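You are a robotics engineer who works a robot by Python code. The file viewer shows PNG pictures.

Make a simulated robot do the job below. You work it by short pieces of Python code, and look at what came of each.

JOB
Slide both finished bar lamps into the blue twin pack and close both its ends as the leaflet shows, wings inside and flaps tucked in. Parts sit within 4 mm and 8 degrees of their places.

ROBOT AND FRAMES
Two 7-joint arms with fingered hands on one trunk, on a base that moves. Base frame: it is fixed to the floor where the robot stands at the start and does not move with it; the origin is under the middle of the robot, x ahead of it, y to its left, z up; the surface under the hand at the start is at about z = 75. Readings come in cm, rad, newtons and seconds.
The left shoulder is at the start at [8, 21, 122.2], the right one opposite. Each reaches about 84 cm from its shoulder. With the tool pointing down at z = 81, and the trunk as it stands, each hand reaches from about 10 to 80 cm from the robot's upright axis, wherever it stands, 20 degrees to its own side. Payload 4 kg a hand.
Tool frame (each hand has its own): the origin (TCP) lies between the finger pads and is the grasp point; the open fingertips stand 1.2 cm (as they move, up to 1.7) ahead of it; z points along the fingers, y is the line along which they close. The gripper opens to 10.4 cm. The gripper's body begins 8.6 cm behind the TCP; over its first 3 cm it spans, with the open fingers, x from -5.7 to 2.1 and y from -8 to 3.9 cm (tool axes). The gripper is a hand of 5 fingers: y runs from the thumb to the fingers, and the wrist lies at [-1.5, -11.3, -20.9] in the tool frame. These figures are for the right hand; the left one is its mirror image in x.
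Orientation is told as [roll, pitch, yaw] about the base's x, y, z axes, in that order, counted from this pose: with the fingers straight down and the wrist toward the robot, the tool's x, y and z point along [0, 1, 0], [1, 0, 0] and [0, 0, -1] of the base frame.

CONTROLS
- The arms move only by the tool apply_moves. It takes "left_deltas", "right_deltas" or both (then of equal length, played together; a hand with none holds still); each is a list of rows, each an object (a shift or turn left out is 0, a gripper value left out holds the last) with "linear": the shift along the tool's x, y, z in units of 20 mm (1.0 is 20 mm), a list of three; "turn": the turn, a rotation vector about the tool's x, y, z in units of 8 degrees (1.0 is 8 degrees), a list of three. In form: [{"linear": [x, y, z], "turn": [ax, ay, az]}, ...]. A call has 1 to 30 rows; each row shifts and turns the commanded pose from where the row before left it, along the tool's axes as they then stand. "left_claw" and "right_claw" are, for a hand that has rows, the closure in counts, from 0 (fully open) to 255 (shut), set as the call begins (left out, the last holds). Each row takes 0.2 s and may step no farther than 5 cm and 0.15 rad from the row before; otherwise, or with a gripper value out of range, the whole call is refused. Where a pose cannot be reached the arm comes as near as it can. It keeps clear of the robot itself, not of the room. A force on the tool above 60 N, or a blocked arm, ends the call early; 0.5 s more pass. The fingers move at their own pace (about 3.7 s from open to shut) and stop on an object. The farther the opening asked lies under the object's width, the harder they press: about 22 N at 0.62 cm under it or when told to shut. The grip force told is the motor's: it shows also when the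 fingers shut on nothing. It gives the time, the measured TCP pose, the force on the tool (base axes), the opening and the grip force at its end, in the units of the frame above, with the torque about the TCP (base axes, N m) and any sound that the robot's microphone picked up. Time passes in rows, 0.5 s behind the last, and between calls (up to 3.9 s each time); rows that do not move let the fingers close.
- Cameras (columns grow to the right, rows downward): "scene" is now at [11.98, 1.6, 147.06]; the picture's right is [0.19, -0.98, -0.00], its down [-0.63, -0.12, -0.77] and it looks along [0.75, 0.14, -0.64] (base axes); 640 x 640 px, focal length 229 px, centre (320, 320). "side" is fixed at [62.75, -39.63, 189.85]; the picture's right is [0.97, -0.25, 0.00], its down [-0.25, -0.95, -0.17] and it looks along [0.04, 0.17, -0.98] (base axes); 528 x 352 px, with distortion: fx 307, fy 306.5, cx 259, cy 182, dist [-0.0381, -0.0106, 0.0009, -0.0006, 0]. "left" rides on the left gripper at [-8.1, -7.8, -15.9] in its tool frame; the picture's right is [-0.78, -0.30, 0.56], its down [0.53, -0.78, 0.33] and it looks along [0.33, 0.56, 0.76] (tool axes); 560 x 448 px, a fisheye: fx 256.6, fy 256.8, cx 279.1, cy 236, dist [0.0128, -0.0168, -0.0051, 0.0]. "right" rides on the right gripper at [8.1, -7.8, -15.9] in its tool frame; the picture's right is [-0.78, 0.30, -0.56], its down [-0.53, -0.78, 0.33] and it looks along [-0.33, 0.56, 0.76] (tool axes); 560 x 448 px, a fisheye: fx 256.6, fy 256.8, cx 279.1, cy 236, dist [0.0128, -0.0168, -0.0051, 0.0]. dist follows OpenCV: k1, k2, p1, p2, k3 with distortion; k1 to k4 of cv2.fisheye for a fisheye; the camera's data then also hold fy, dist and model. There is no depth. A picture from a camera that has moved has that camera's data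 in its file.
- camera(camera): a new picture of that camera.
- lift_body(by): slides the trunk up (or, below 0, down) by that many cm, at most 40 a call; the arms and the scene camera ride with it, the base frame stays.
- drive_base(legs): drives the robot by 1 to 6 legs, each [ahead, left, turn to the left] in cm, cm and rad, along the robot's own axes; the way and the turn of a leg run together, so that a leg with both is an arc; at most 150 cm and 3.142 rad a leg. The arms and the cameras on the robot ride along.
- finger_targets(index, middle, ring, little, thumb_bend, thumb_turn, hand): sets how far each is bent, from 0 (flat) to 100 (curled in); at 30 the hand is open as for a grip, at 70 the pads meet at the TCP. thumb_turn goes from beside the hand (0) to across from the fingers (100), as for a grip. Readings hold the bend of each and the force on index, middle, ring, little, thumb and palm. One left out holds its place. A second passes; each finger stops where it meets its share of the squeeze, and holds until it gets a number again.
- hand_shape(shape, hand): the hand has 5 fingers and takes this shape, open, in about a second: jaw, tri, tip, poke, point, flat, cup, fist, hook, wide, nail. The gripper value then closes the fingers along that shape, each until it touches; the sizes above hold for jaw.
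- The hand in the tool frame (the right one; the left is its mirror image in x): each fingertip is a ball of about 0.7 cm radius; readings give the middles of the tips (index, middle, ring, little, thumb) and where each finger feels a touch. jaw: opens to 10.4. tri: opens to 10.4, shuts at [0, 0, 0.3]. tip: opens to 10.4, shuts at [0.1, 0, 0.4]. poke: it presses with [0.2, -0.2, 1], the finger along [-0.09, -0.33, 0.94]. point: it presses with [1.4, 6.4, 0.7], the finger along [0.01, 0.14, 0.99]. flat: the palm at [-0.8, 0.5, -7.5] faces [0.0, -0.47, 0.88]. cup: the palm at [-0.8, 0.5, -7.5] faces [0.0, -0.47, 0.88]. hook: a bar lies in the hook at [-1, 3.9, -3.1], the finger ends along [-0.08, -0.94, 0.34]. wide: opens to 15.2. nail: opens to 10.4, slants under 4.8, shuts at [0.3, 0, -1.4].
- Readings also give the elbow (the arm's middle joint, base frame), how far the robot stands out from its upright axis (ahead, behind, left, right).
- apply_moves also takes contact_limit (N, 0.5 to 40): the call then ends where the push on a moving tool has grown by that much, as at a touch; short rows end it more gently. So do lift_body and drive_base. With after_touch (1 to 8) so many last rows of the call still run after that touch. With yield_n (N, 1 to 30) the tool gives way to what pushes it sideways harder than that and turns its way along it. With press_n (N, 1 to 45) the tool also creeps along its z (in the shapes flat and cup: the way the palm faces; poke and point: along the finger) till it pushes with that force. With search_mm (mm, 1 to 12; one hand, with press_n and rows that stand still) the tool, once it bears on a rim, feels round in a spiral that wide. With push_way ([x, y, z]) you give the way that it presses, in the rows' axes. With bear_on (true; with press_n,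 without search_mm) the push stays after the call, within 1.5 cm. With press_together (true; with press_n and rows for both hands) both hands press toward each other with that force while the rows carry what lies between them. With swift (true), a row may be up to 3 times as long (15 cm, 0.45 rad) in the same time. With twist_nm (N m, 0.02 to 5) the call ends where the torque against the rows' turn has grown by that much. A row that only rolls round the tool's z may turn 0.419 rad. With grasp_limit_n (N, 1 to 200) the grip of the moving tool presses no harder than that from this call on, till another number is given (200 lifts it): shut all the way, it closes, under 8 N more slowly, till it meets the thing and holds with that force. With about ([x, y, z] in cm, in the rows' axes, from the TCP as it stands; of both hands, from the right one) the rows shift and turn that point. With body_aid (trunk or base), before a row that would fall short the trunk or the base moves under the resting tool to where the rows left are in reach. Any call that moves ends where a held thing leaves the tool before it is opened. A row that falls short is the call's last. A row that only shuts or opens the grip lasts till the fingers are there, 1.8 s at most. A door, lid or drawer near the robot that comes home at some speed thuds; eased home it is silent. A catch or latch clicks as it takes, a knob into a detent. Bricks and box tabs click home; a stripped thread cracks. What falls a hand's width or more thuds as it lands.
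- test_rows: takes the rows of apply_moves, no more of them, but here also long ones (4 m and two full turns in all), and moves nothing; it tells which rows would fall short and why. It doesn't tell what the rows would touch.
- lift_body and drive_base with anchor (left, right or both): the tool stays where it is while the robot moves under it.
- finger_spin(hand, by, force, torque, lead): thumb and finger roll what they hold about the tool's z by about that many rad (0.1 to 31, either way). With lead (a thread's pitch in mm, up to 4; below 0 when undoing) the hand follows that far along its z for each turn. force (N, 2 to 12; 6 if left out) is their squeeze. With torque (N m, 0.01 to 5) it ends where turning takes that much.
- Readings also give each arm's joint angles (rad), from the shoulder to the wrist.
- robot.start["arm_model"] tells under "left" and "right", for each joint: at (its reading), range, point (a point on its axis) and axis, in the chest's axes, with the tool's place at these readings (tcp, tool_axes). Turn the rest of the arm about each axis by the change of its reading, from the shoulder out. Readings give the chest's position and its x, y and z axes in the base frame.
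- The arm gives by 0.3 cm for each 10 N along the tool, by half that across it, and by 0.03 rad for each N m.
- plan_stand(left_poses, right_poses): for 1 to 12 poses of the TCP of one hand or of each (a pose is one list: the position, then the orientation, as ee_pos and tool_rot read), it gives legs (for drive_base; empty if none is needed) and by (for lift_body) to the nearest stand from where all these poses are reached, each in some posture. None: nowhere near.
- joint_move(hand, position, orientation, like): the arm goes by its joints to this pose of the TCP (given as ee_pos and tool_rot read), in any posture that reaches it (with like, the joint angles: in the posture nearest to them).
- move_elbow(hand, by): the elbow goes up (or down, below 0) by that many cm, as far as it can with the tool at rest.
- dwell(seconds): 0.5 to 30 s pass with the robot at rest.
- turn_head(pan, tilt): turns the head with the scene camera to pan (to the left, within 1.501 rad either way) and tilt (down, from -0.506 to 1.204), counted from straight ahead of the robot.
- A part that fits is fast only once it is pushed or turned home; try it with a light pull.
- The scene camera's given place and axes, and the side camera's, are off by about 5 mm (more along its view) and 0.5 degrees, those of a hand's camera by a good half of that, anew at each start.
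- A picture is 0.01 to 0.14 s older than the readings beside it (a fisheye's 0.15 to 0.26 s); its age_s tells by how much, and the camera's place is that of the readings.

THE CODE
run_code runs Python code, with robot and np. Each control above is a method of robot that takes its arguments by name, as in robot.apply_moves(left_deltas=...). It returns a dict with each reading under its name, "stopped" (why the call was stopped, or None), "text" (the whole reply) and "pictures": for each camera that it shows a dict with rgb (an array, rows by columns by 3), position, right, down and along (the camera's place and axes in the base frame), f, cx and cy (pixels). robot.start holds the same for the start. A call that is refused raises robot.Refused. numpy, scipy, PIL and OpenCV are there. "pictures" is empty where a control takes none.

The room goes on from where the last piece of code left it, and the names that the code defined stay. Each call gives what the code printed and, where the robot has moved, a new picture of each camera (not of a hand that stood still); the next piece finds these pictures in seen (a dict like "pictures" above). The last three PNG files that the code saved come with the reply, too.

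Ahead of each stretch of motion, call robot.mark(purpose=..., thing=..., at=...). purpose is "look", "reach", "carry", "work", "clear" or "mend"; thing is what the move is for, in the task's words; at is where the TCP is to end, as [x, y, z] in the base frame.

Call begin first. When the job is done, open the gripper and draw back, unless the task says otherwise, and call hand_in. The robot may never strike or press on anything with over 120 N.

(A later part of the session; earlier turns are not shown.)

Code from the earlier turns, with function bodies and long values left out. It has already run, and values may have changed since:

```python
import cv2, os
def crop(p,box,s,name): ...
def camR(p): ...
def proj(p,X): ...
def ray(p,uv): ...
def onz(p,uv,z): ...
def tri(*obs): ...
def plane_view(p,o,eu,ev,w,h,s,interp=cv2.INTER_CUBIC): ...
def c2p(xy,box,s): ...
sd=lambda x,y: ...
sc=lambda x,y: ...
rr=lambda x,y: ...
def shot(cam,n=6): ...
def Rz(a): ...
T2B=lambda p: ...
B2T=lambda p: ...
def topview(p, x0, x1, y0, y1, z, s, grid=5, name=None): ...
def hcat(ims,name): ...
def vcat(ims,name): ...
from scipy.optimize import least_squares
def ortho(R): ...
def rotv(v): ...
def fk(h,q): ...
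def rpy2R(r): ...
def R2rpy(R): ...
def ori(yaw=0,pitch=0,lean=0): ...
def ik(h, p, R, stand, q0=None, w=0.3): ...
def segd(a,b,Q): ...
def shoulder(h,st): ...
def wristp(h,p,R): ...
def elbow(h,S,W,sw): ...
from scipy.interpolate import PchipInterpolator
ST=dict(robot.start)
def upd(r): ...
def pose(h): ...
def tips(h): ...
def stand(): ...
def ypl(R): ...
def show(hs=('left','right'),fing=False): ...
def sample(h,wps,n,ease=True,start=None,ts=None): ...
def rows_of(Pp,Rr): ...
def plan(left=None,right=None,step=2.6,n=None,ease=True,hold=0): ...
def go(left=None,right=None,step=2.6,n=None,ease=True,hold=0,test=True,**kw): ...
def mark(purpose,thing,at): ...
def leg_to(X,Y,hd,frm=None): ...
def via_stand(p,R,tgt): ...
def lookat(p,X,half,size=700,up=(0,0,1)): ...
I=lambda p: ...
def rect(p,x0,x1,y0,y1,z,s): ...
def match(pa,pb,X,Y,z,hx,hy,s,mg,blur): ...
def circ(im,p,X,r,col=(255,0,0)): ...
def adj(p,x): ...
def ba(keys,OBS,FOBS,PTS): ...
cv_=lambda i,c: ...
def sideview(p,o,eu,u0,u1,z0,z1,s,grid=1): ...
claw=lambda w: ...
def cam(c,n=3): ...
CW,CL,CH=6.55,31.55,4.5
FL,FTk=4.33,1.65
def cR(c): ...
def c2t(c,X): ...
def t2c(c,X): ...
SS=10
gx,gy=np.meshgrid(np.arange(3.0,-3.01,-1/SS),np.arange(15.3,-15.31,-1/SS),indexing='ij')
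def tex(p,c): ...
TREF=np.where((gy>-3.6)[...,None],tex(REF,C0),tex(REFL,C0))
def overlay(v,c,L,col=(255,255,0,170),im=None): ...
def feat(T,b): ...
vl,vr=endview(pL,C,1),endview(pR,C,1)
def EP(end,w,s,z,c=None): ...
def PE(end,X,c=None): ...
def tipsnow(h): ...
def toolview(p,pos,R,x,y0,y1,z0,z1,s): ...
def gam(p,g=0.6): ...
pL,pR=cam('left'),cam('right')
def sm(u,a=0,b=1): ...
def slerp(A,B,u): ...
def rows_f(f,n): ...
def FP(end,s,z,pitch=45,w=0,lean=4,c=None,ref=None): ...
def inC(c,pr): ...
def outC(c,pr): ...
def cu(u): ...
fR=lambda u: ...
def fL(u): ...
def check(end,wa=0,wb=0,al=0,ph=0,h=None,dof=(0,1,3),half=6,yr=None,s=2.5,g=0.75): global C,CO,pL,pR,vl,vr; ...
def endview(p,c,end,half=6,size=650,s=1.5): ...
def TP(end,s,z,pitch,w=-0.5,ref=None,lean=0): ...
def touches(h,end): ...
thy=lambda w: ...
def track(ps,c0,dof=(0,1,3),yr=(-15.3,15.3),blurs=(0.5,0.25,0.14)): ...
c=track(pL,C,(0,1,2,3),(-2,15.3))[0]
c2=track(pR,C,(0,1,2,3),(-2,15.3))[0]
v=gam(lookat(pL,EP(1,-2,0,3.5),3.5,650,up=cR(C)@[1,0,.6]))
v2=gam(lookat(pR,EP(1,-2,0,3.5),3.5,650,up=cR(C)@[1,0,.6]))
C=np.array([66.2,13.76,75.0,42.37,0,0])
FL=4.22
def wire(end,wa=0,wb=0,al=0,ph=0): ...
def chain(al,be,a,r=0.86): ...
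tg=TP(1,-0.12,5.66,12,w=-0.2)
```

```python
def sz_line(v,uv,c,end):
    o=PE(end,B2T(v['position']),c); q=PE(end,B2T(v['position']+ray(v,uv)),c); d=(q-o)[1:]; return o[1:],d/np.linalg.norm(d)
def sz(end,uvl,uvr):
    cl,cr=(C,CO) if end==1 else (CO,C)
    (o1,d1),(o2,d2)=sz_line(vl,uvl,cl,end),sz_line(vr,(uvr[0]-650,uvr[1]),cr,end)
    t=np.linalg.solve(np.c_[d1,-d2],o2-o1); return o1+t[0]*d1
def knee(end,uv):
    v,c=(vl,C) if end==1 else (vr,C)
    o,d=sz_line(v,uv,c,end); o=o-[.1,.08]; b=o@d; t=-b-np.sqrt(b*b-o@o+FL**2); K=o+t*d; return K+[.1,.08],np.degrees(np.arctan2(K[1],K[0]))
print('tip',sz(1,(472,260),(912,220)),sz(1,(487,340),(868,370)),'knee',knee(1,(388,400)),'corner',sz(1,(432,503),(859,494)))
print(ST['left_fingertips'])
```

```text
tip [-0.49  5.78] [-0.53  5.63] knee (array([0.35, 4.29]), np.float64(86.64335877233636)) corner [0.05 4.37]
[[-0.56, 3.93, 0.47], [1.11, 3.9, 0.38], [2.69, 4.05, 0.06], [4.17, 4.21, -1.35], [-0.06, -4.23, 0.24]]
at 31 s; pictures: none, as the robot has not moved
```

```python
TH=np.array([0,-4.05,0.28])
T_=lambda s,z,p=12: TP(1,s,z,p,w=-0.3,ref=TH)
tg=T_(0.6,5.3)
mark('work','left flap',tg[0])
go(left=[T_(-0.3,5.8),T_(-0.3,5.66),T_(0.0,5.52),tg],n=8,ease=False,contact_limit=6); show('left'); print(touches('left',1),ST['left_fingertips'][4])
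check(1,None,None,77,78,s=0.5,half=4.5)
```

```text
t 33.2 stopped None stand [ 27.9   22.61   0.11 121.98] []
left p [57.79 22.8  81.7 ] ypl [-47.56  12.2    0.  ] F [-0.88 -0.18  3.2 ] M [ 0.05  0.08 -0.01] w 6.17 gf 0.2 ff [0.0, 0.0, 0.0, 0.0, 1.7, 0.0] bend [45.0, 45.0, 45.0, 45.0, 48.0, 100.0]
   q [ 0.15 -0.54 -0.44  2.08  0.35 -0.91 -0.8 ] elb [19.08 41.7  97.1 ] ['left_touch: [-, -, -, -, [-0.04, -3.17, 0.83]]']
[None, None, None, None, [-0.24, -0.46, 5.22]] [-0.02, -3.56, 0.23]
left carton [66.17 13.65 75.   42.32  0.    0.  ] 0.2
right carton [66.33 13.61 75.   42.35  0.    0.  ] 0.09
tips w,s,z [[-0.59, -7.31, 7.07], [1.08, -7.25, 7.15], [2.66, -7.33, 7.5], [4.14, -7.18, 8.91], [-0.07, 0.07, 5.72]]
at 34 s; pictures: scene, left, side, a.png
```

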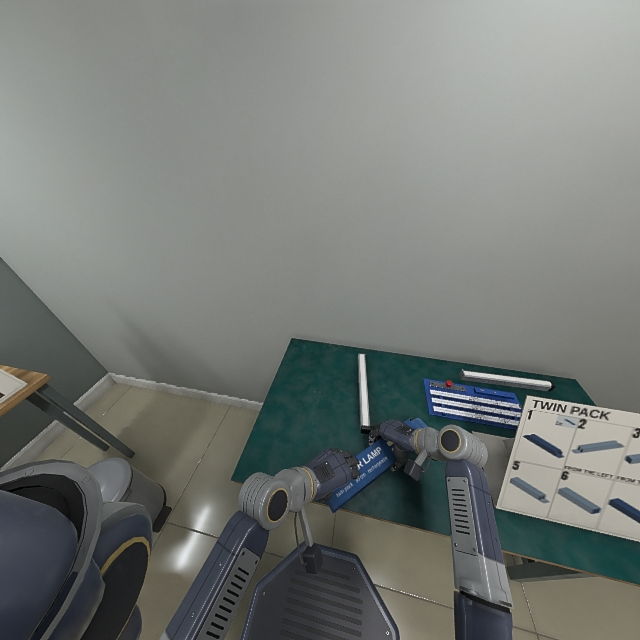

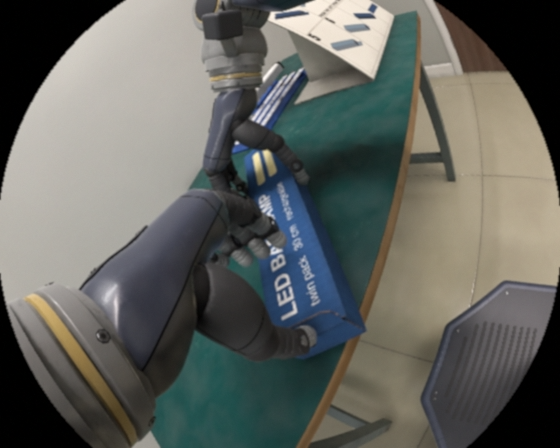

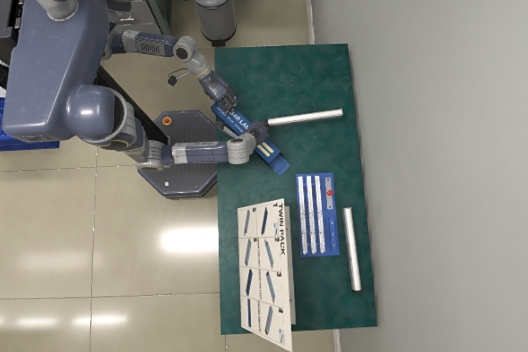

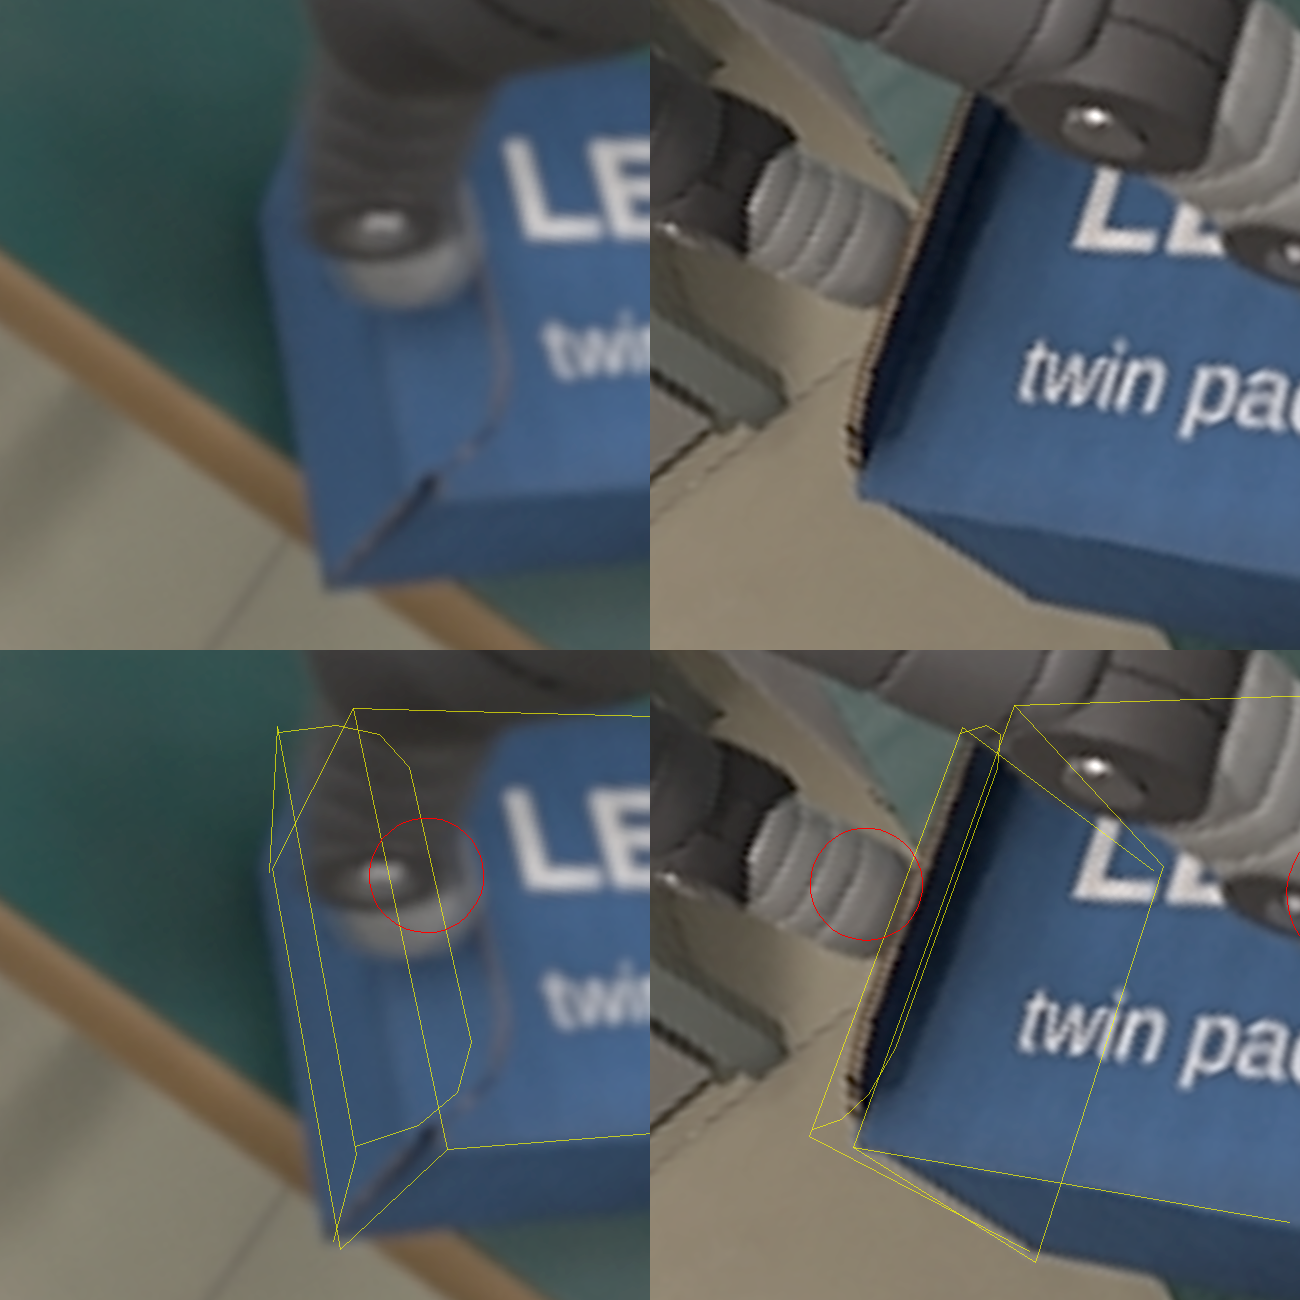

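```python
check(1,None,None,86,40,s=0.5,half=4.5)
print(PE(1,tipsnow('left')))
raw=robot.camera(camera='left')['pictures']['left']; p,R=pose('left'); print(R.T@(B2T(raw['position'])-p))
```

```text
left carton [66.25 13.7  75.   42.28  0.    0.  ] 0.2
right carton [66.33 13.61 75.   42.35  0.    0.  ] 0.09
tips w,s,z [[-0.68, -7.29, 7.07], [0.99, -7.23, 7.15], [2.57, -7.31, 7.5], [4.05, -7.16, 8.91], [-0.16, 0.09, 5.72]]
[[-0.8  -7.17  7.  ]
 [ 0.89 -7.24  7.  ]
 [ 2.51 -7.26  7.4 ]
 [ 4.   -7.09  8.8 ]
 [-0.28  0.64  5.4 ]]
[ -8.37  -7.84 -15.74]
at 34 s; pictures: scene, side, a.png
```

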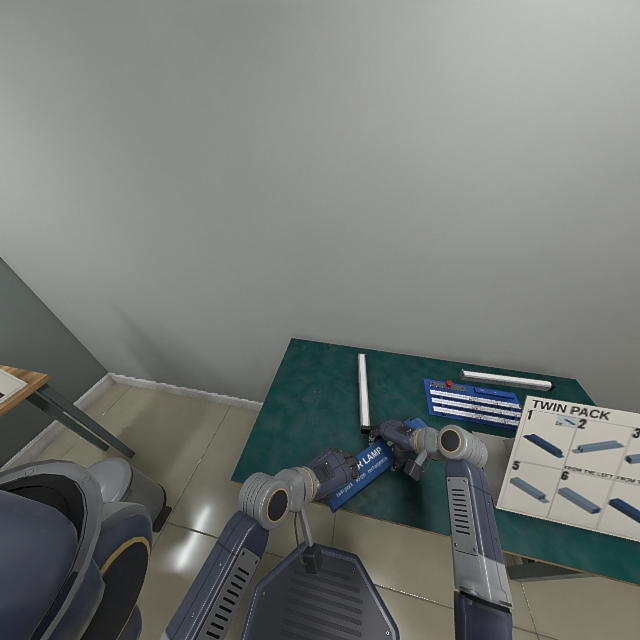

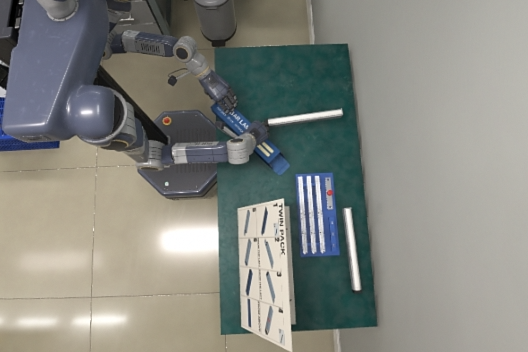

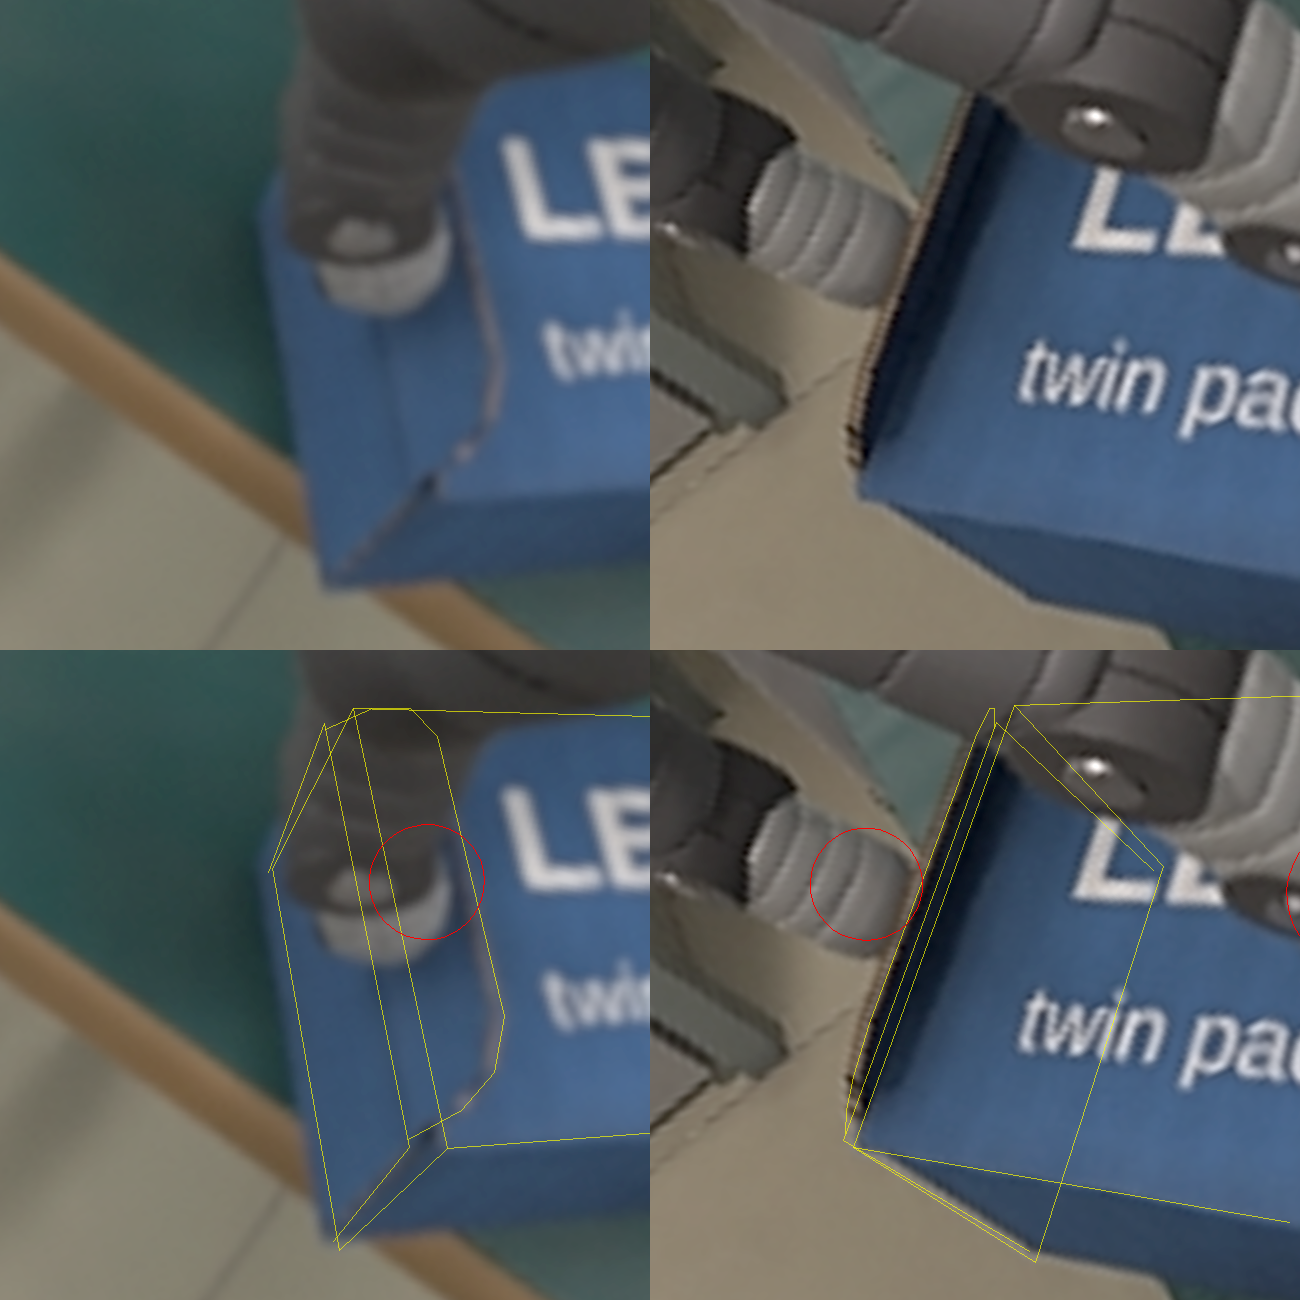

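```python
tg=T_(-0.45,5.98)
mark('work','left flap',tg[0])
go(left=[T_(0.35,5.95),T_(-0.05,6.1),tg],n=5,ease=False,contact_limit=6); show('left'); print(touches('left',1),ST['left_fingertips'][4])
check(1,None,None,85,50,s=0.5,half=4.5)
```

```text
t 35.5 stopped None stand [ 27.9   22.61   0.11 121.98] []
left p [58.01 21.89 82.11] ypl [-47.44  12.03   0.06] F [-2.37  2.06  1.3 ] M [0.06 0.05 0.03] w 6.67 gf 0.1 ff [0.0, 0.0, 0.0, 0.1, 2.8, 0.1] bend [45.0, 45.0, 45.0, 45.0, 44.0, 99.0]
   q [ 0.17 -0.51 -0.49  2.08  0.31 -0.92 -0.75] elb [19.97 41.72 96.69] ['left_touch: [-, -, -, -, [0.03, -3.92, 0.82]]']
[None, None, None, None, [-0.57, -0.51, 5.49]] [-0.05, -4.26, 0.29]
left carton [66.31 13.8  75.   42.31  0.    0.  ] 0.19
right carton [66.34 13.6  75.   42.38  0.    0.  ] 0.1
tips w,s,z [[-1.23, -8.14, 7.47], [0.44, -8.09, 7.55], [2.02, -8.16, 7.89], [3.5, -8.02, 9.3], [-0.76, -0.1, 5.94]]
at 36 s; pictures: scene, left, side, a.png
```

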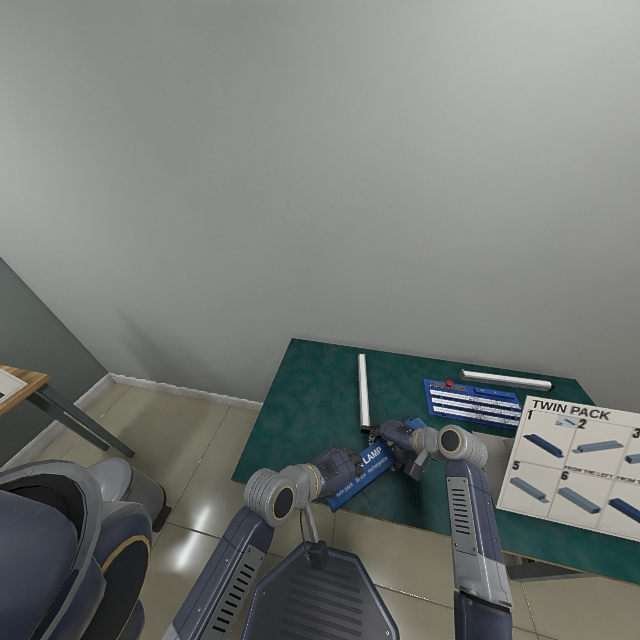

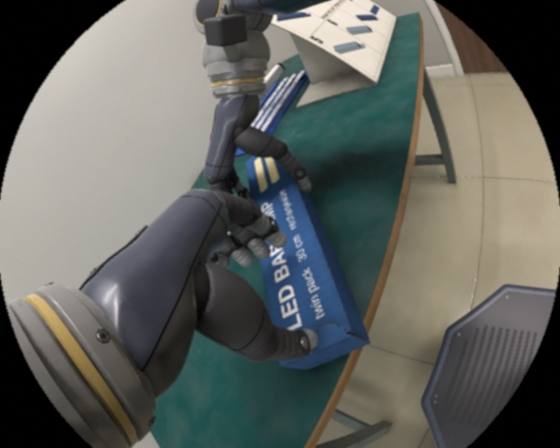

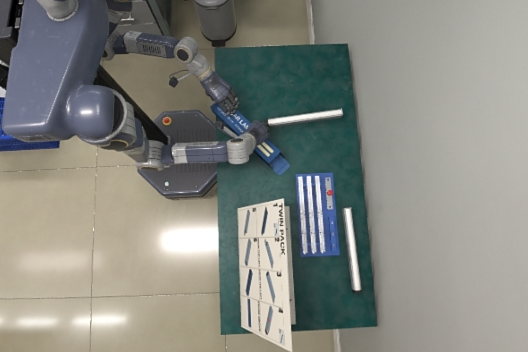

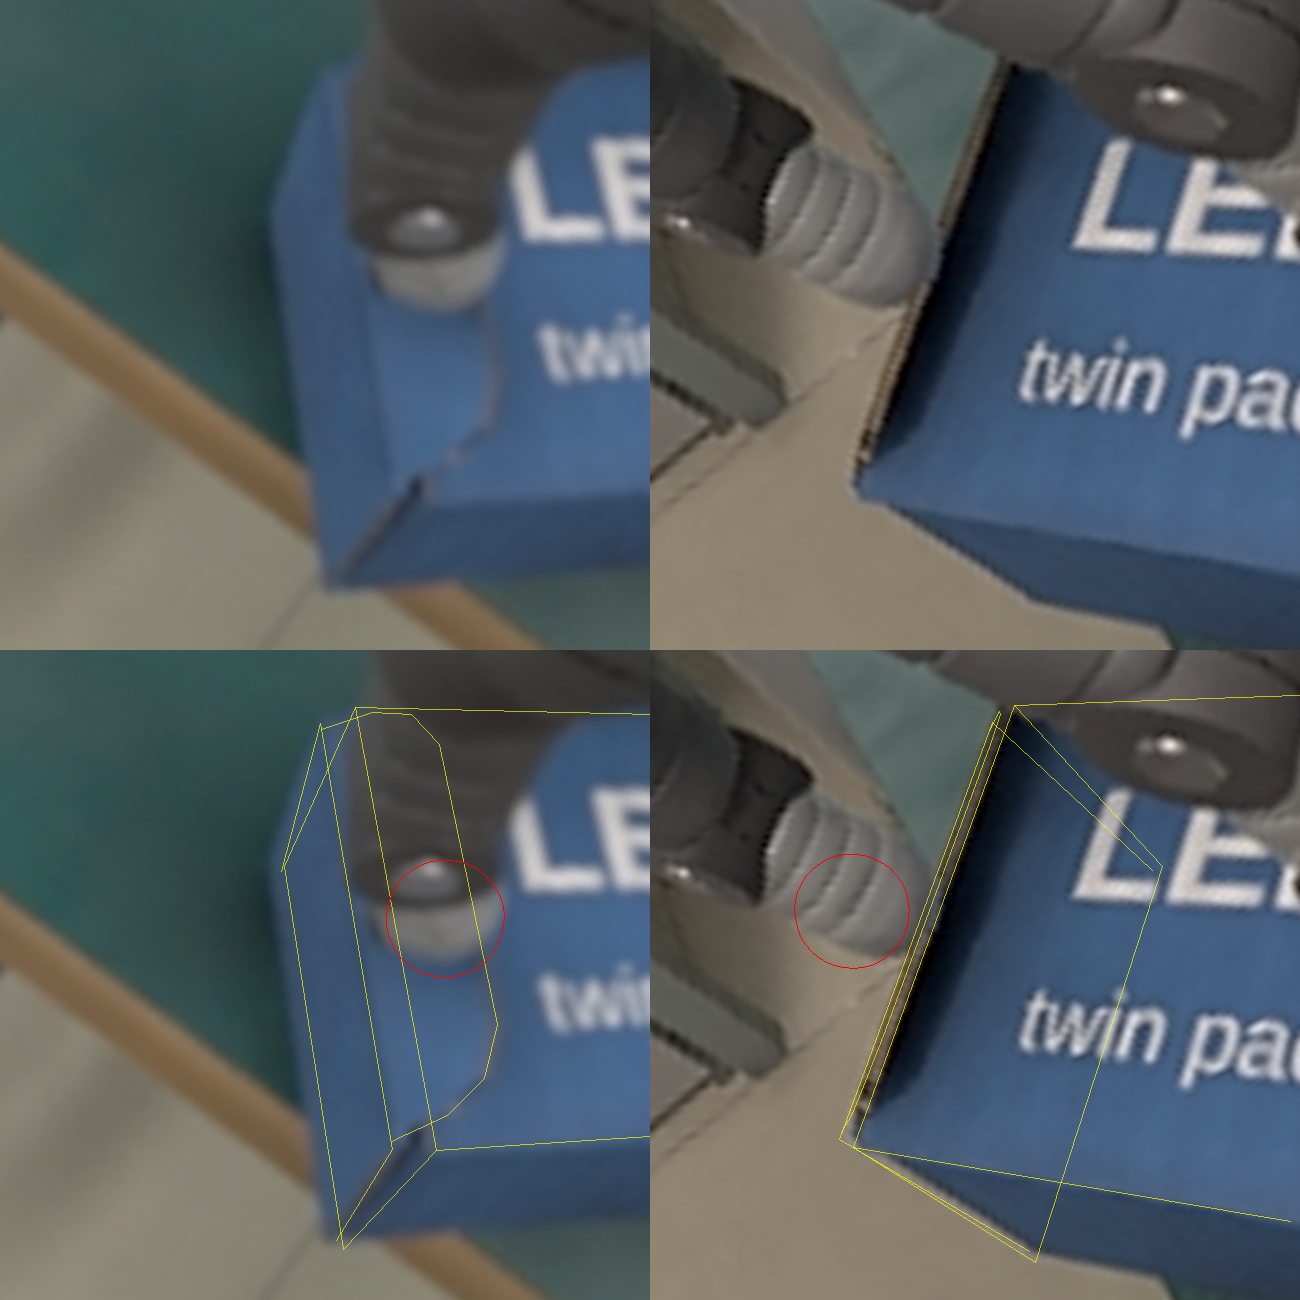

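```python
def nudge(end,pts,n,dp=None,**kw):
    """relative path of the thumb tip: pts = cumulative (ds,dz); dp = cumulative pitch change (deg)"""
    h='left' if end==1 else 'right'; p,R=pose(h); ref=np.array(ST[h+'_fingertips'][4]); t=p+R@ref
    Q=np.array([(0,0)]+list(pts),float); A=np.r_[0,dp if dp is not None else np.zeros(len(pts))]
    s=np.r_[0,np.cumsum(np.maximum(np.linalg.norm(np.diff(Q,axis=0),axis=1),np.abs(np.diff(A))*0.03))]; s/=s[-1]
    fq=PchipInterpolator(s,np.c_[Q,A]); ax=cR(C)@[-end,0,0]
    def f(u):
        ds,dz,a=fq(u); Rr=rotv(ax*np.radians(a))@R; return t+cR(C)@[0,end*ds,dz]-Rr@ref,Rr
    r=upd(robot.apply_moves(**{h+'_deltas':rows_f(f,n)},**kw)); show(h); print(touches(h,end),ST[h+'_fingertips'][4]); return r
mark('work','left flap',pose('left')[0]+cR(C)@[0,.65,-.78])
nudge(1,[(-0.02,-0.38),(0.15,-0.58),(0.65,-0.78)],7,contact_limit=8)
check(1,None,None,77,80,s=0.5,half=4.5)
```

```text
t 38.0 stopped stopped in row 7 (left hand): the force on the tool changed by as much as was asked; the commanded pose now lies on the row's line, as far along as the tool got stand [ 27.9   22.61   0.11 121.97] []
left p [57.95 22.44 81.63] ypl [-47.44  11.75  -0.  ] F [-1.56 -0.84  2.3 ] M [0.08 0.09 0.01] w 6.3 gf 0.0 ff [0.1, 0.0, 0.1, 0.1, 2.5, 0.0] bend [45.0, 45.0, 45.0, 45.0, 46.0, 99.0]
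   q [ 0.16 -0.53 -0.47  2.08  0.32 -0.92 -0.76] elb [19.59 41.51 97.11] ['left_touch: [-, -, -, -, [0.03, -3.52, 0.9]]']
[None, None, None, None, [-0.35, -0.49, 5.03]] [0.03, -3.88, 0.22]
left carton [66.37 13.65 75.   42.44  0.    0.  ] 0.2
right carton [66.37 13.58 75.   42.34  0.    0.  ] 0.09
tips w,s,z [[-0.84, -7.55, 6.97], [0.83, -7.5, 7.05], [2.41, -7.57, 7.4], [3.89, -7.44, 8.81], [-0.27, 0.15, 5.62]]
at 38 s; pictures: scene, left, side, a.png
```

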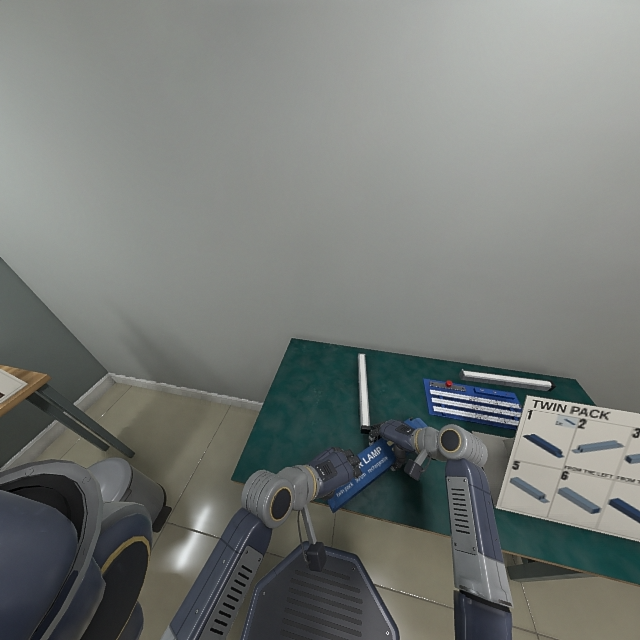

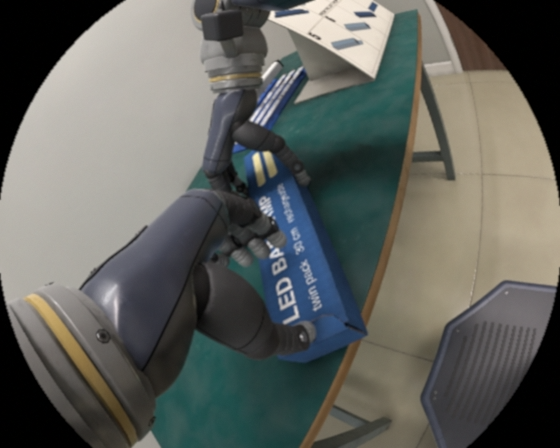

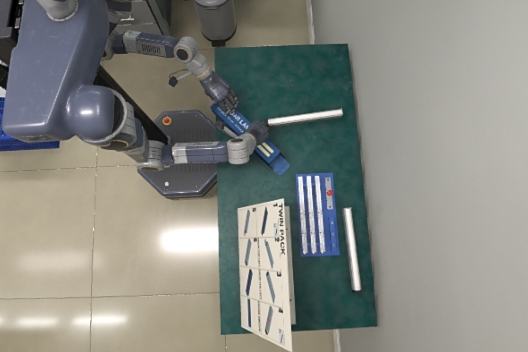

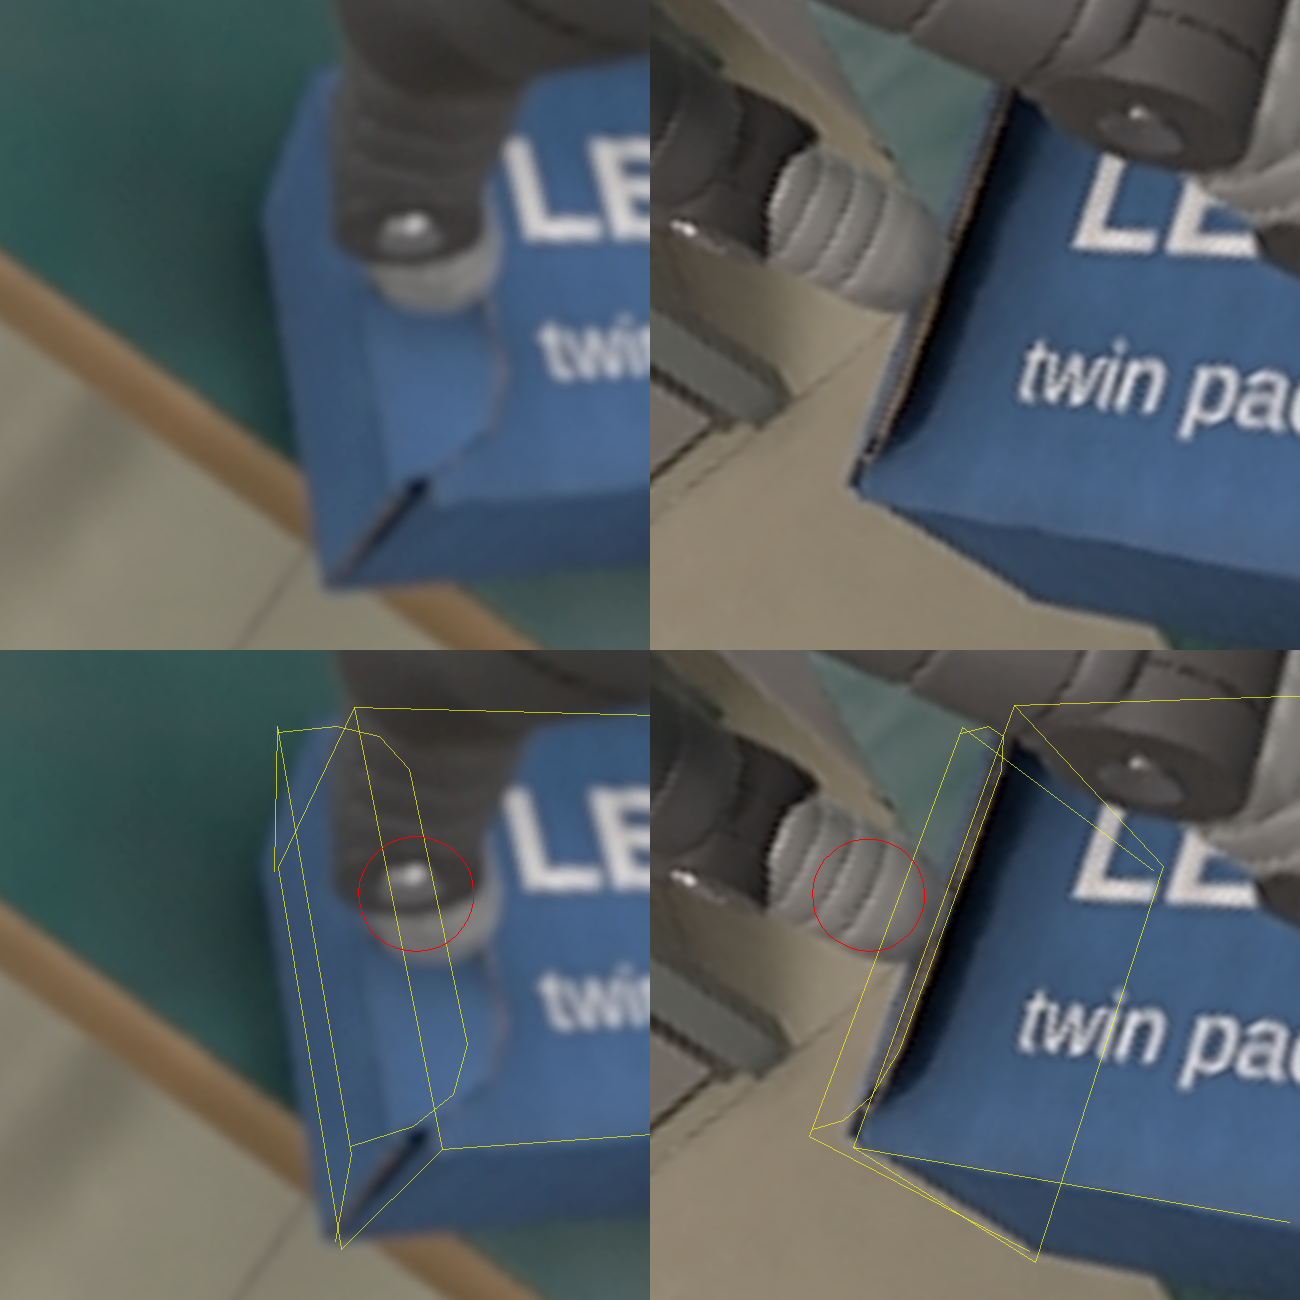

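```python
mark('work','left flap',pose('left')[0]+cR(C)@[0,1.4,-.5])
nudge(1,[(0.55,-0.1),(1.1,-0.3),(1.4,-0.5)],7,contact_limit=8)
check(1,None,None,65,88,s=0.5,half=4.5)
```

```text
t 39.9 stopped None stand [ 27.9   22.61   0.11 121.97] []
left p [56.82 23.39 81.07] ypl [-47.44  11.92  -0.  ] F [ 0.55 -0.19  0.2 ] M [-0.04  0.02 -0.02] w 6.59 gf 0.0 ff [0.0, 0.0, 0.1, 0.1, 0.3, 0.0] bend [45.0, 45.0, 45.0, 45.0, 44.0, 100.0]
   q [ 0.13 -0.58 -0.39  2.09  0.38 -0.89 -0.84] elb [17.97 41.84 98.03] ['left_touch: [-, -, -, -, [0.0, -3.39, 0.67]]']
[None, None, None, None, [-0.49, 1.04, 4.71]] [0.08, -4.09, 0.4]
left carton [66.41 13.73 75.   42.33  0.    0.  ] 0.19
right carton [66.34 13.52 75.   42.38  0.    0.  ] 0.1
tips w,s,z [[-1.14, -6.12, 6.42], [0.53, -6.07, 6.5], [2.11, -6.14, 6.85], [3.59, -6.0, 8.26], [-0.53, 1.74, 4.83]]
at 40 s; pictures: scene, left, side, a.png
```

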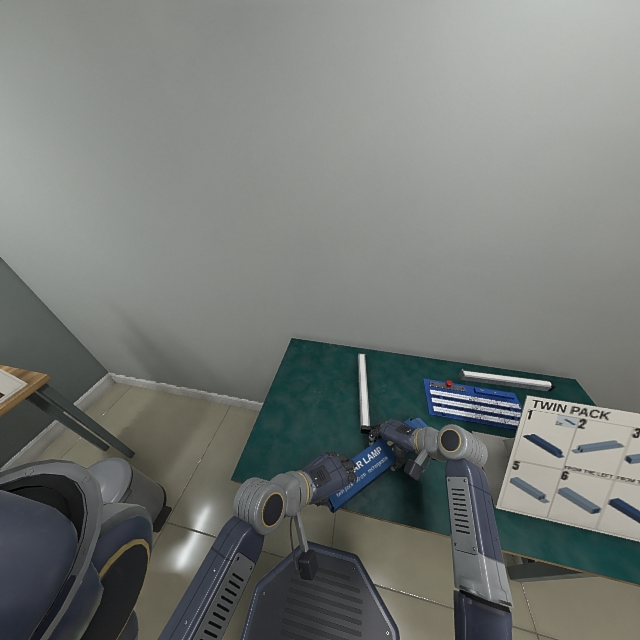

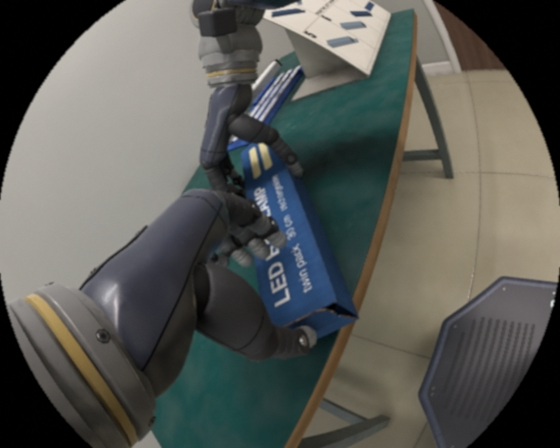

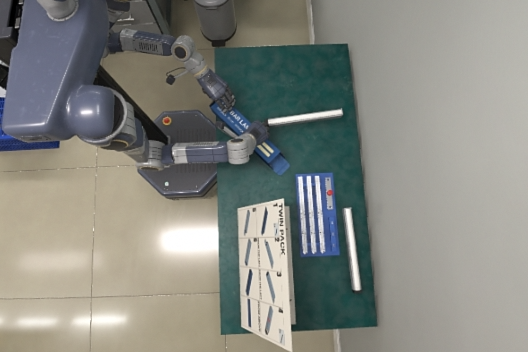

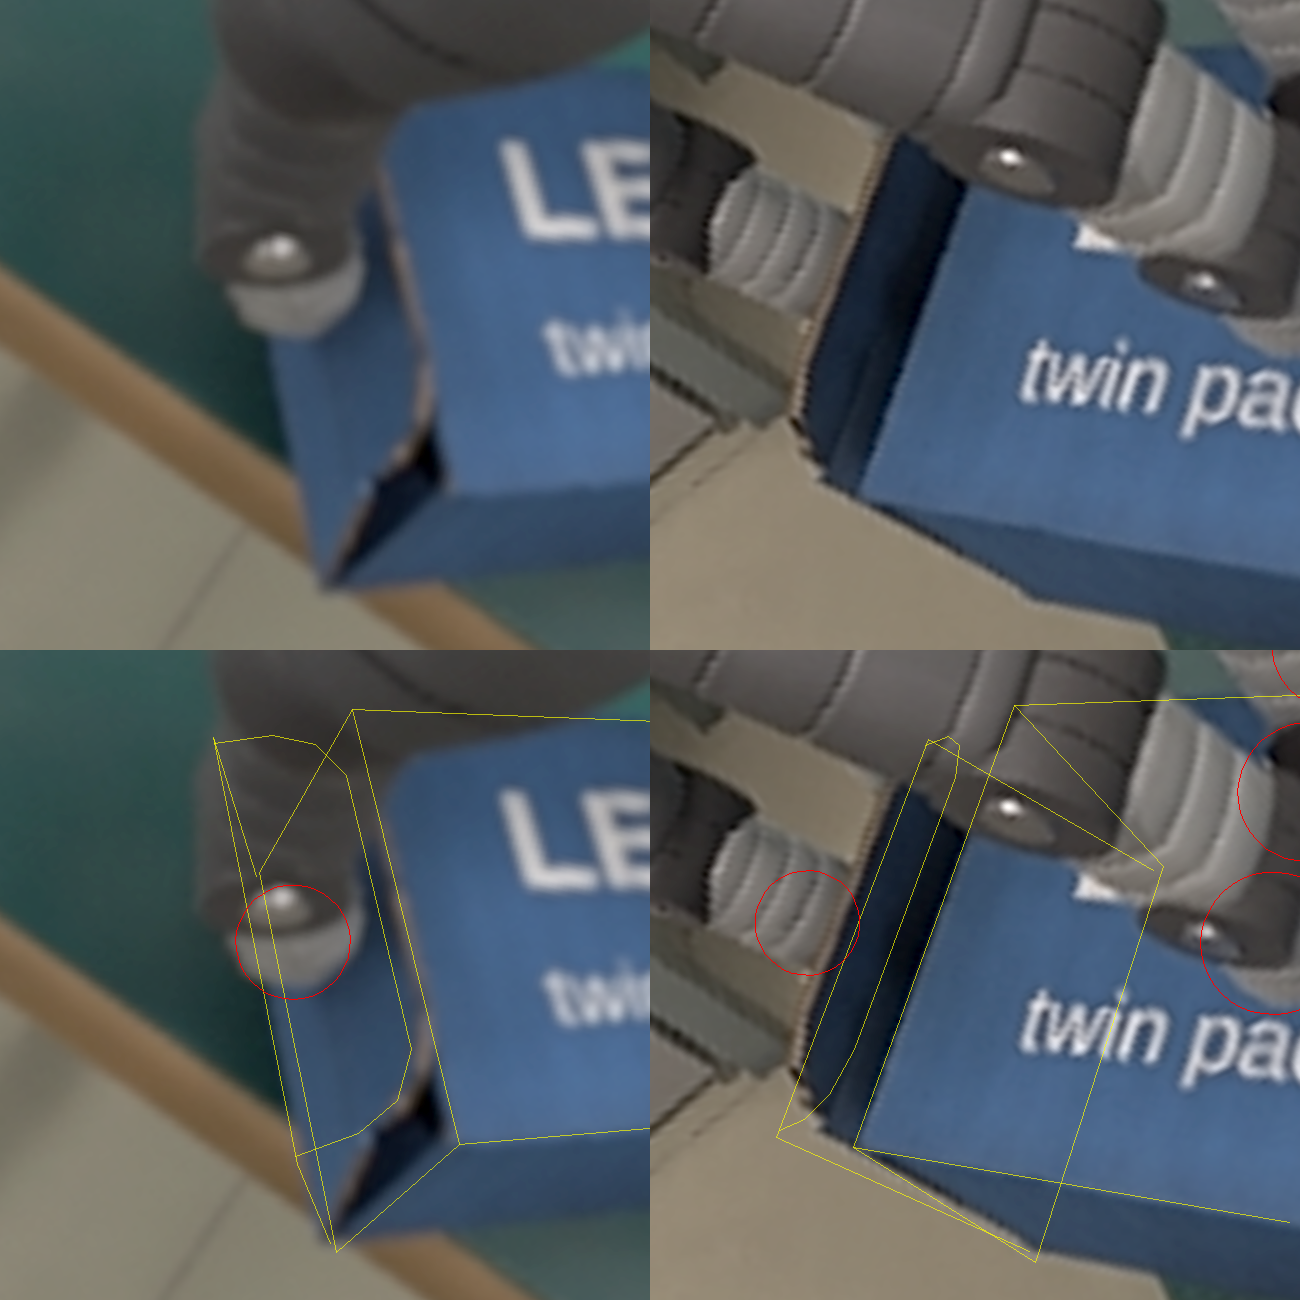

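```python
C=np.array([66.34,13.68,75.0,42.35,0,0])
t0=PE(1,tips('left'))[4]; Ra=pose('left')[1]; r0=np.array(ST['left_fingertips'][4]); N=12
tg=TP(1,1.2,5.5,8,w=-0.8,ref=thy(1.0))
def f(u):
    R=slerp(Ra,tg[1],sm(u,0.1,1)); ref=r0+(thy(1.0)-r0)*np.clip(u*N*0.2/1.9,0,1)
    return EP(1,*(t0+(np.array([-0.8,1.2,5.5])-t0)*u))-R@ref,R
mark('mend','left flap',TP(1,-0.3,5.65,8,w=-0.8,ref=thy(1.0))[0])
upd(robot.apply_moves(left_deltas=rows_f(f,N),left_claw=claw(1.0))); show('left',True); print(PE(1,tips('left')),touches('left',1))
ref=np.array(ST['left_fingertips'][4])
go(left=[TP(1,0.5,5.72,8,w=-0.8,ref=ref),TP(1,-0.3,5.65,8,w=-0.8,ref=ref)],n=5,ease=False,contact_limit=6); show('left',True); print(touches('left',1))
check(1,None,None,85,50,s=0.5,half=4.5)
```

```text
t 42.7 stopped None stand [ 27.9   22.61   0.11 121.98] []
left p [55.28 24.94 80.92] ypl [-47.38   8.37  -0.23] F [-0.56  0.7   1.1 ] M [ 0.01  0.02 -0.03] w 0.48 gf 1.4 ff [0.1, 0.1, 0.5, 0.0, 0.8, 0.0] bend [71.0, 70.0, 71.0, 71.0, 67.0, 100.0]
   q [ 0.12 -0.62 -0.38  2.13  0.33 -0.94 -0.82] elb [16.76 41.52 98.76] ['left_touch: [-, -, [2.78, -0.17, 0.33], -, [0.01, -0.52, 0.65]]']
   tips tool [[-0.58, 0.55, 0.28], [1.04, 0.77, 0.39], [2.85, 0.42, 0.12], [4.25, 0.42, -1.22], [-0.05, -1.05, 0.34]]
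   tips T [[55.25, 24.12, 80.72], [56.6, 25.05, 80.65], [57.67, 26.56, 80.87], [58.57, 27.65, 82.2], [54.58, 25.64, 80.43]]
[[-1.16 -0.59  5.72]
 [ 0.46 -0.81  5.65]
 [ 2.27 -0.42  5.87]
 [ 3.66 -0.22  7.2 ]
 [-0.64  0.99  5.43]] [None, None, [2.2, 0.13, 5.58], None, [-0.57, 0.42, 5.2]]
t 43.7 stopped stopped in row 3 (left hand): the held thing left the tool; the commanded pose is now the measured one stand [ 27.9   22.61   0.11 121.98] []
left p [55.68 24.21 81.1 ] ypl [-47.73   7.45   0.29] F [0.02 0.41 0.8 ] M [-0.02  0.02  0.02] w 0.96 gf 0.0 ff [0.1, 0.0, 0.0, 0.0, 0.4, 0.0] bend [66.0, 66.0, 66.0, 66.0, 67.0, 100.0]
   q [ 0.13 -0.58 -0.42  2.13  0.29 -0.98 -0.78] elb [17.87 41.86 97.91] ['left_touch: [-, -, -, -, [-0.04, -0.66, 0.69]]']
   tips tool [[-0.6, 1.26, 0.37], [1.11, 1.26, 0.39], [2.8, 1.2, -0.01], [4.18, 1.37, -1.23], [0.1, -1.31, 0.32]]
   tips T [[56.11, 22.85, 80.9], [57.38, 23.99, 80.87], [58.56, 25.21, 81.25], [59.59, 26.14, 82.48], [54.91, 25.21, 80.61]]
[None, None, None, None, [-0.82, -0.25, 5.33]]
left carton [66.6  13.54 75.   42.53  0.    0.  ] 0.33
right carton [66.36 13.51 75.   42.39  0.    0.  ] 0.11
tips w,s,z [[-1.44, -1.83, 5.9], [0.27, -1.84, 5.87], [1.96, -1.74, 6.25], [3.35, -1.76, 7.48], [-0.73, 0.72, 5.61]]
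at 44 s; pictures: scene, left, side, a.png
```

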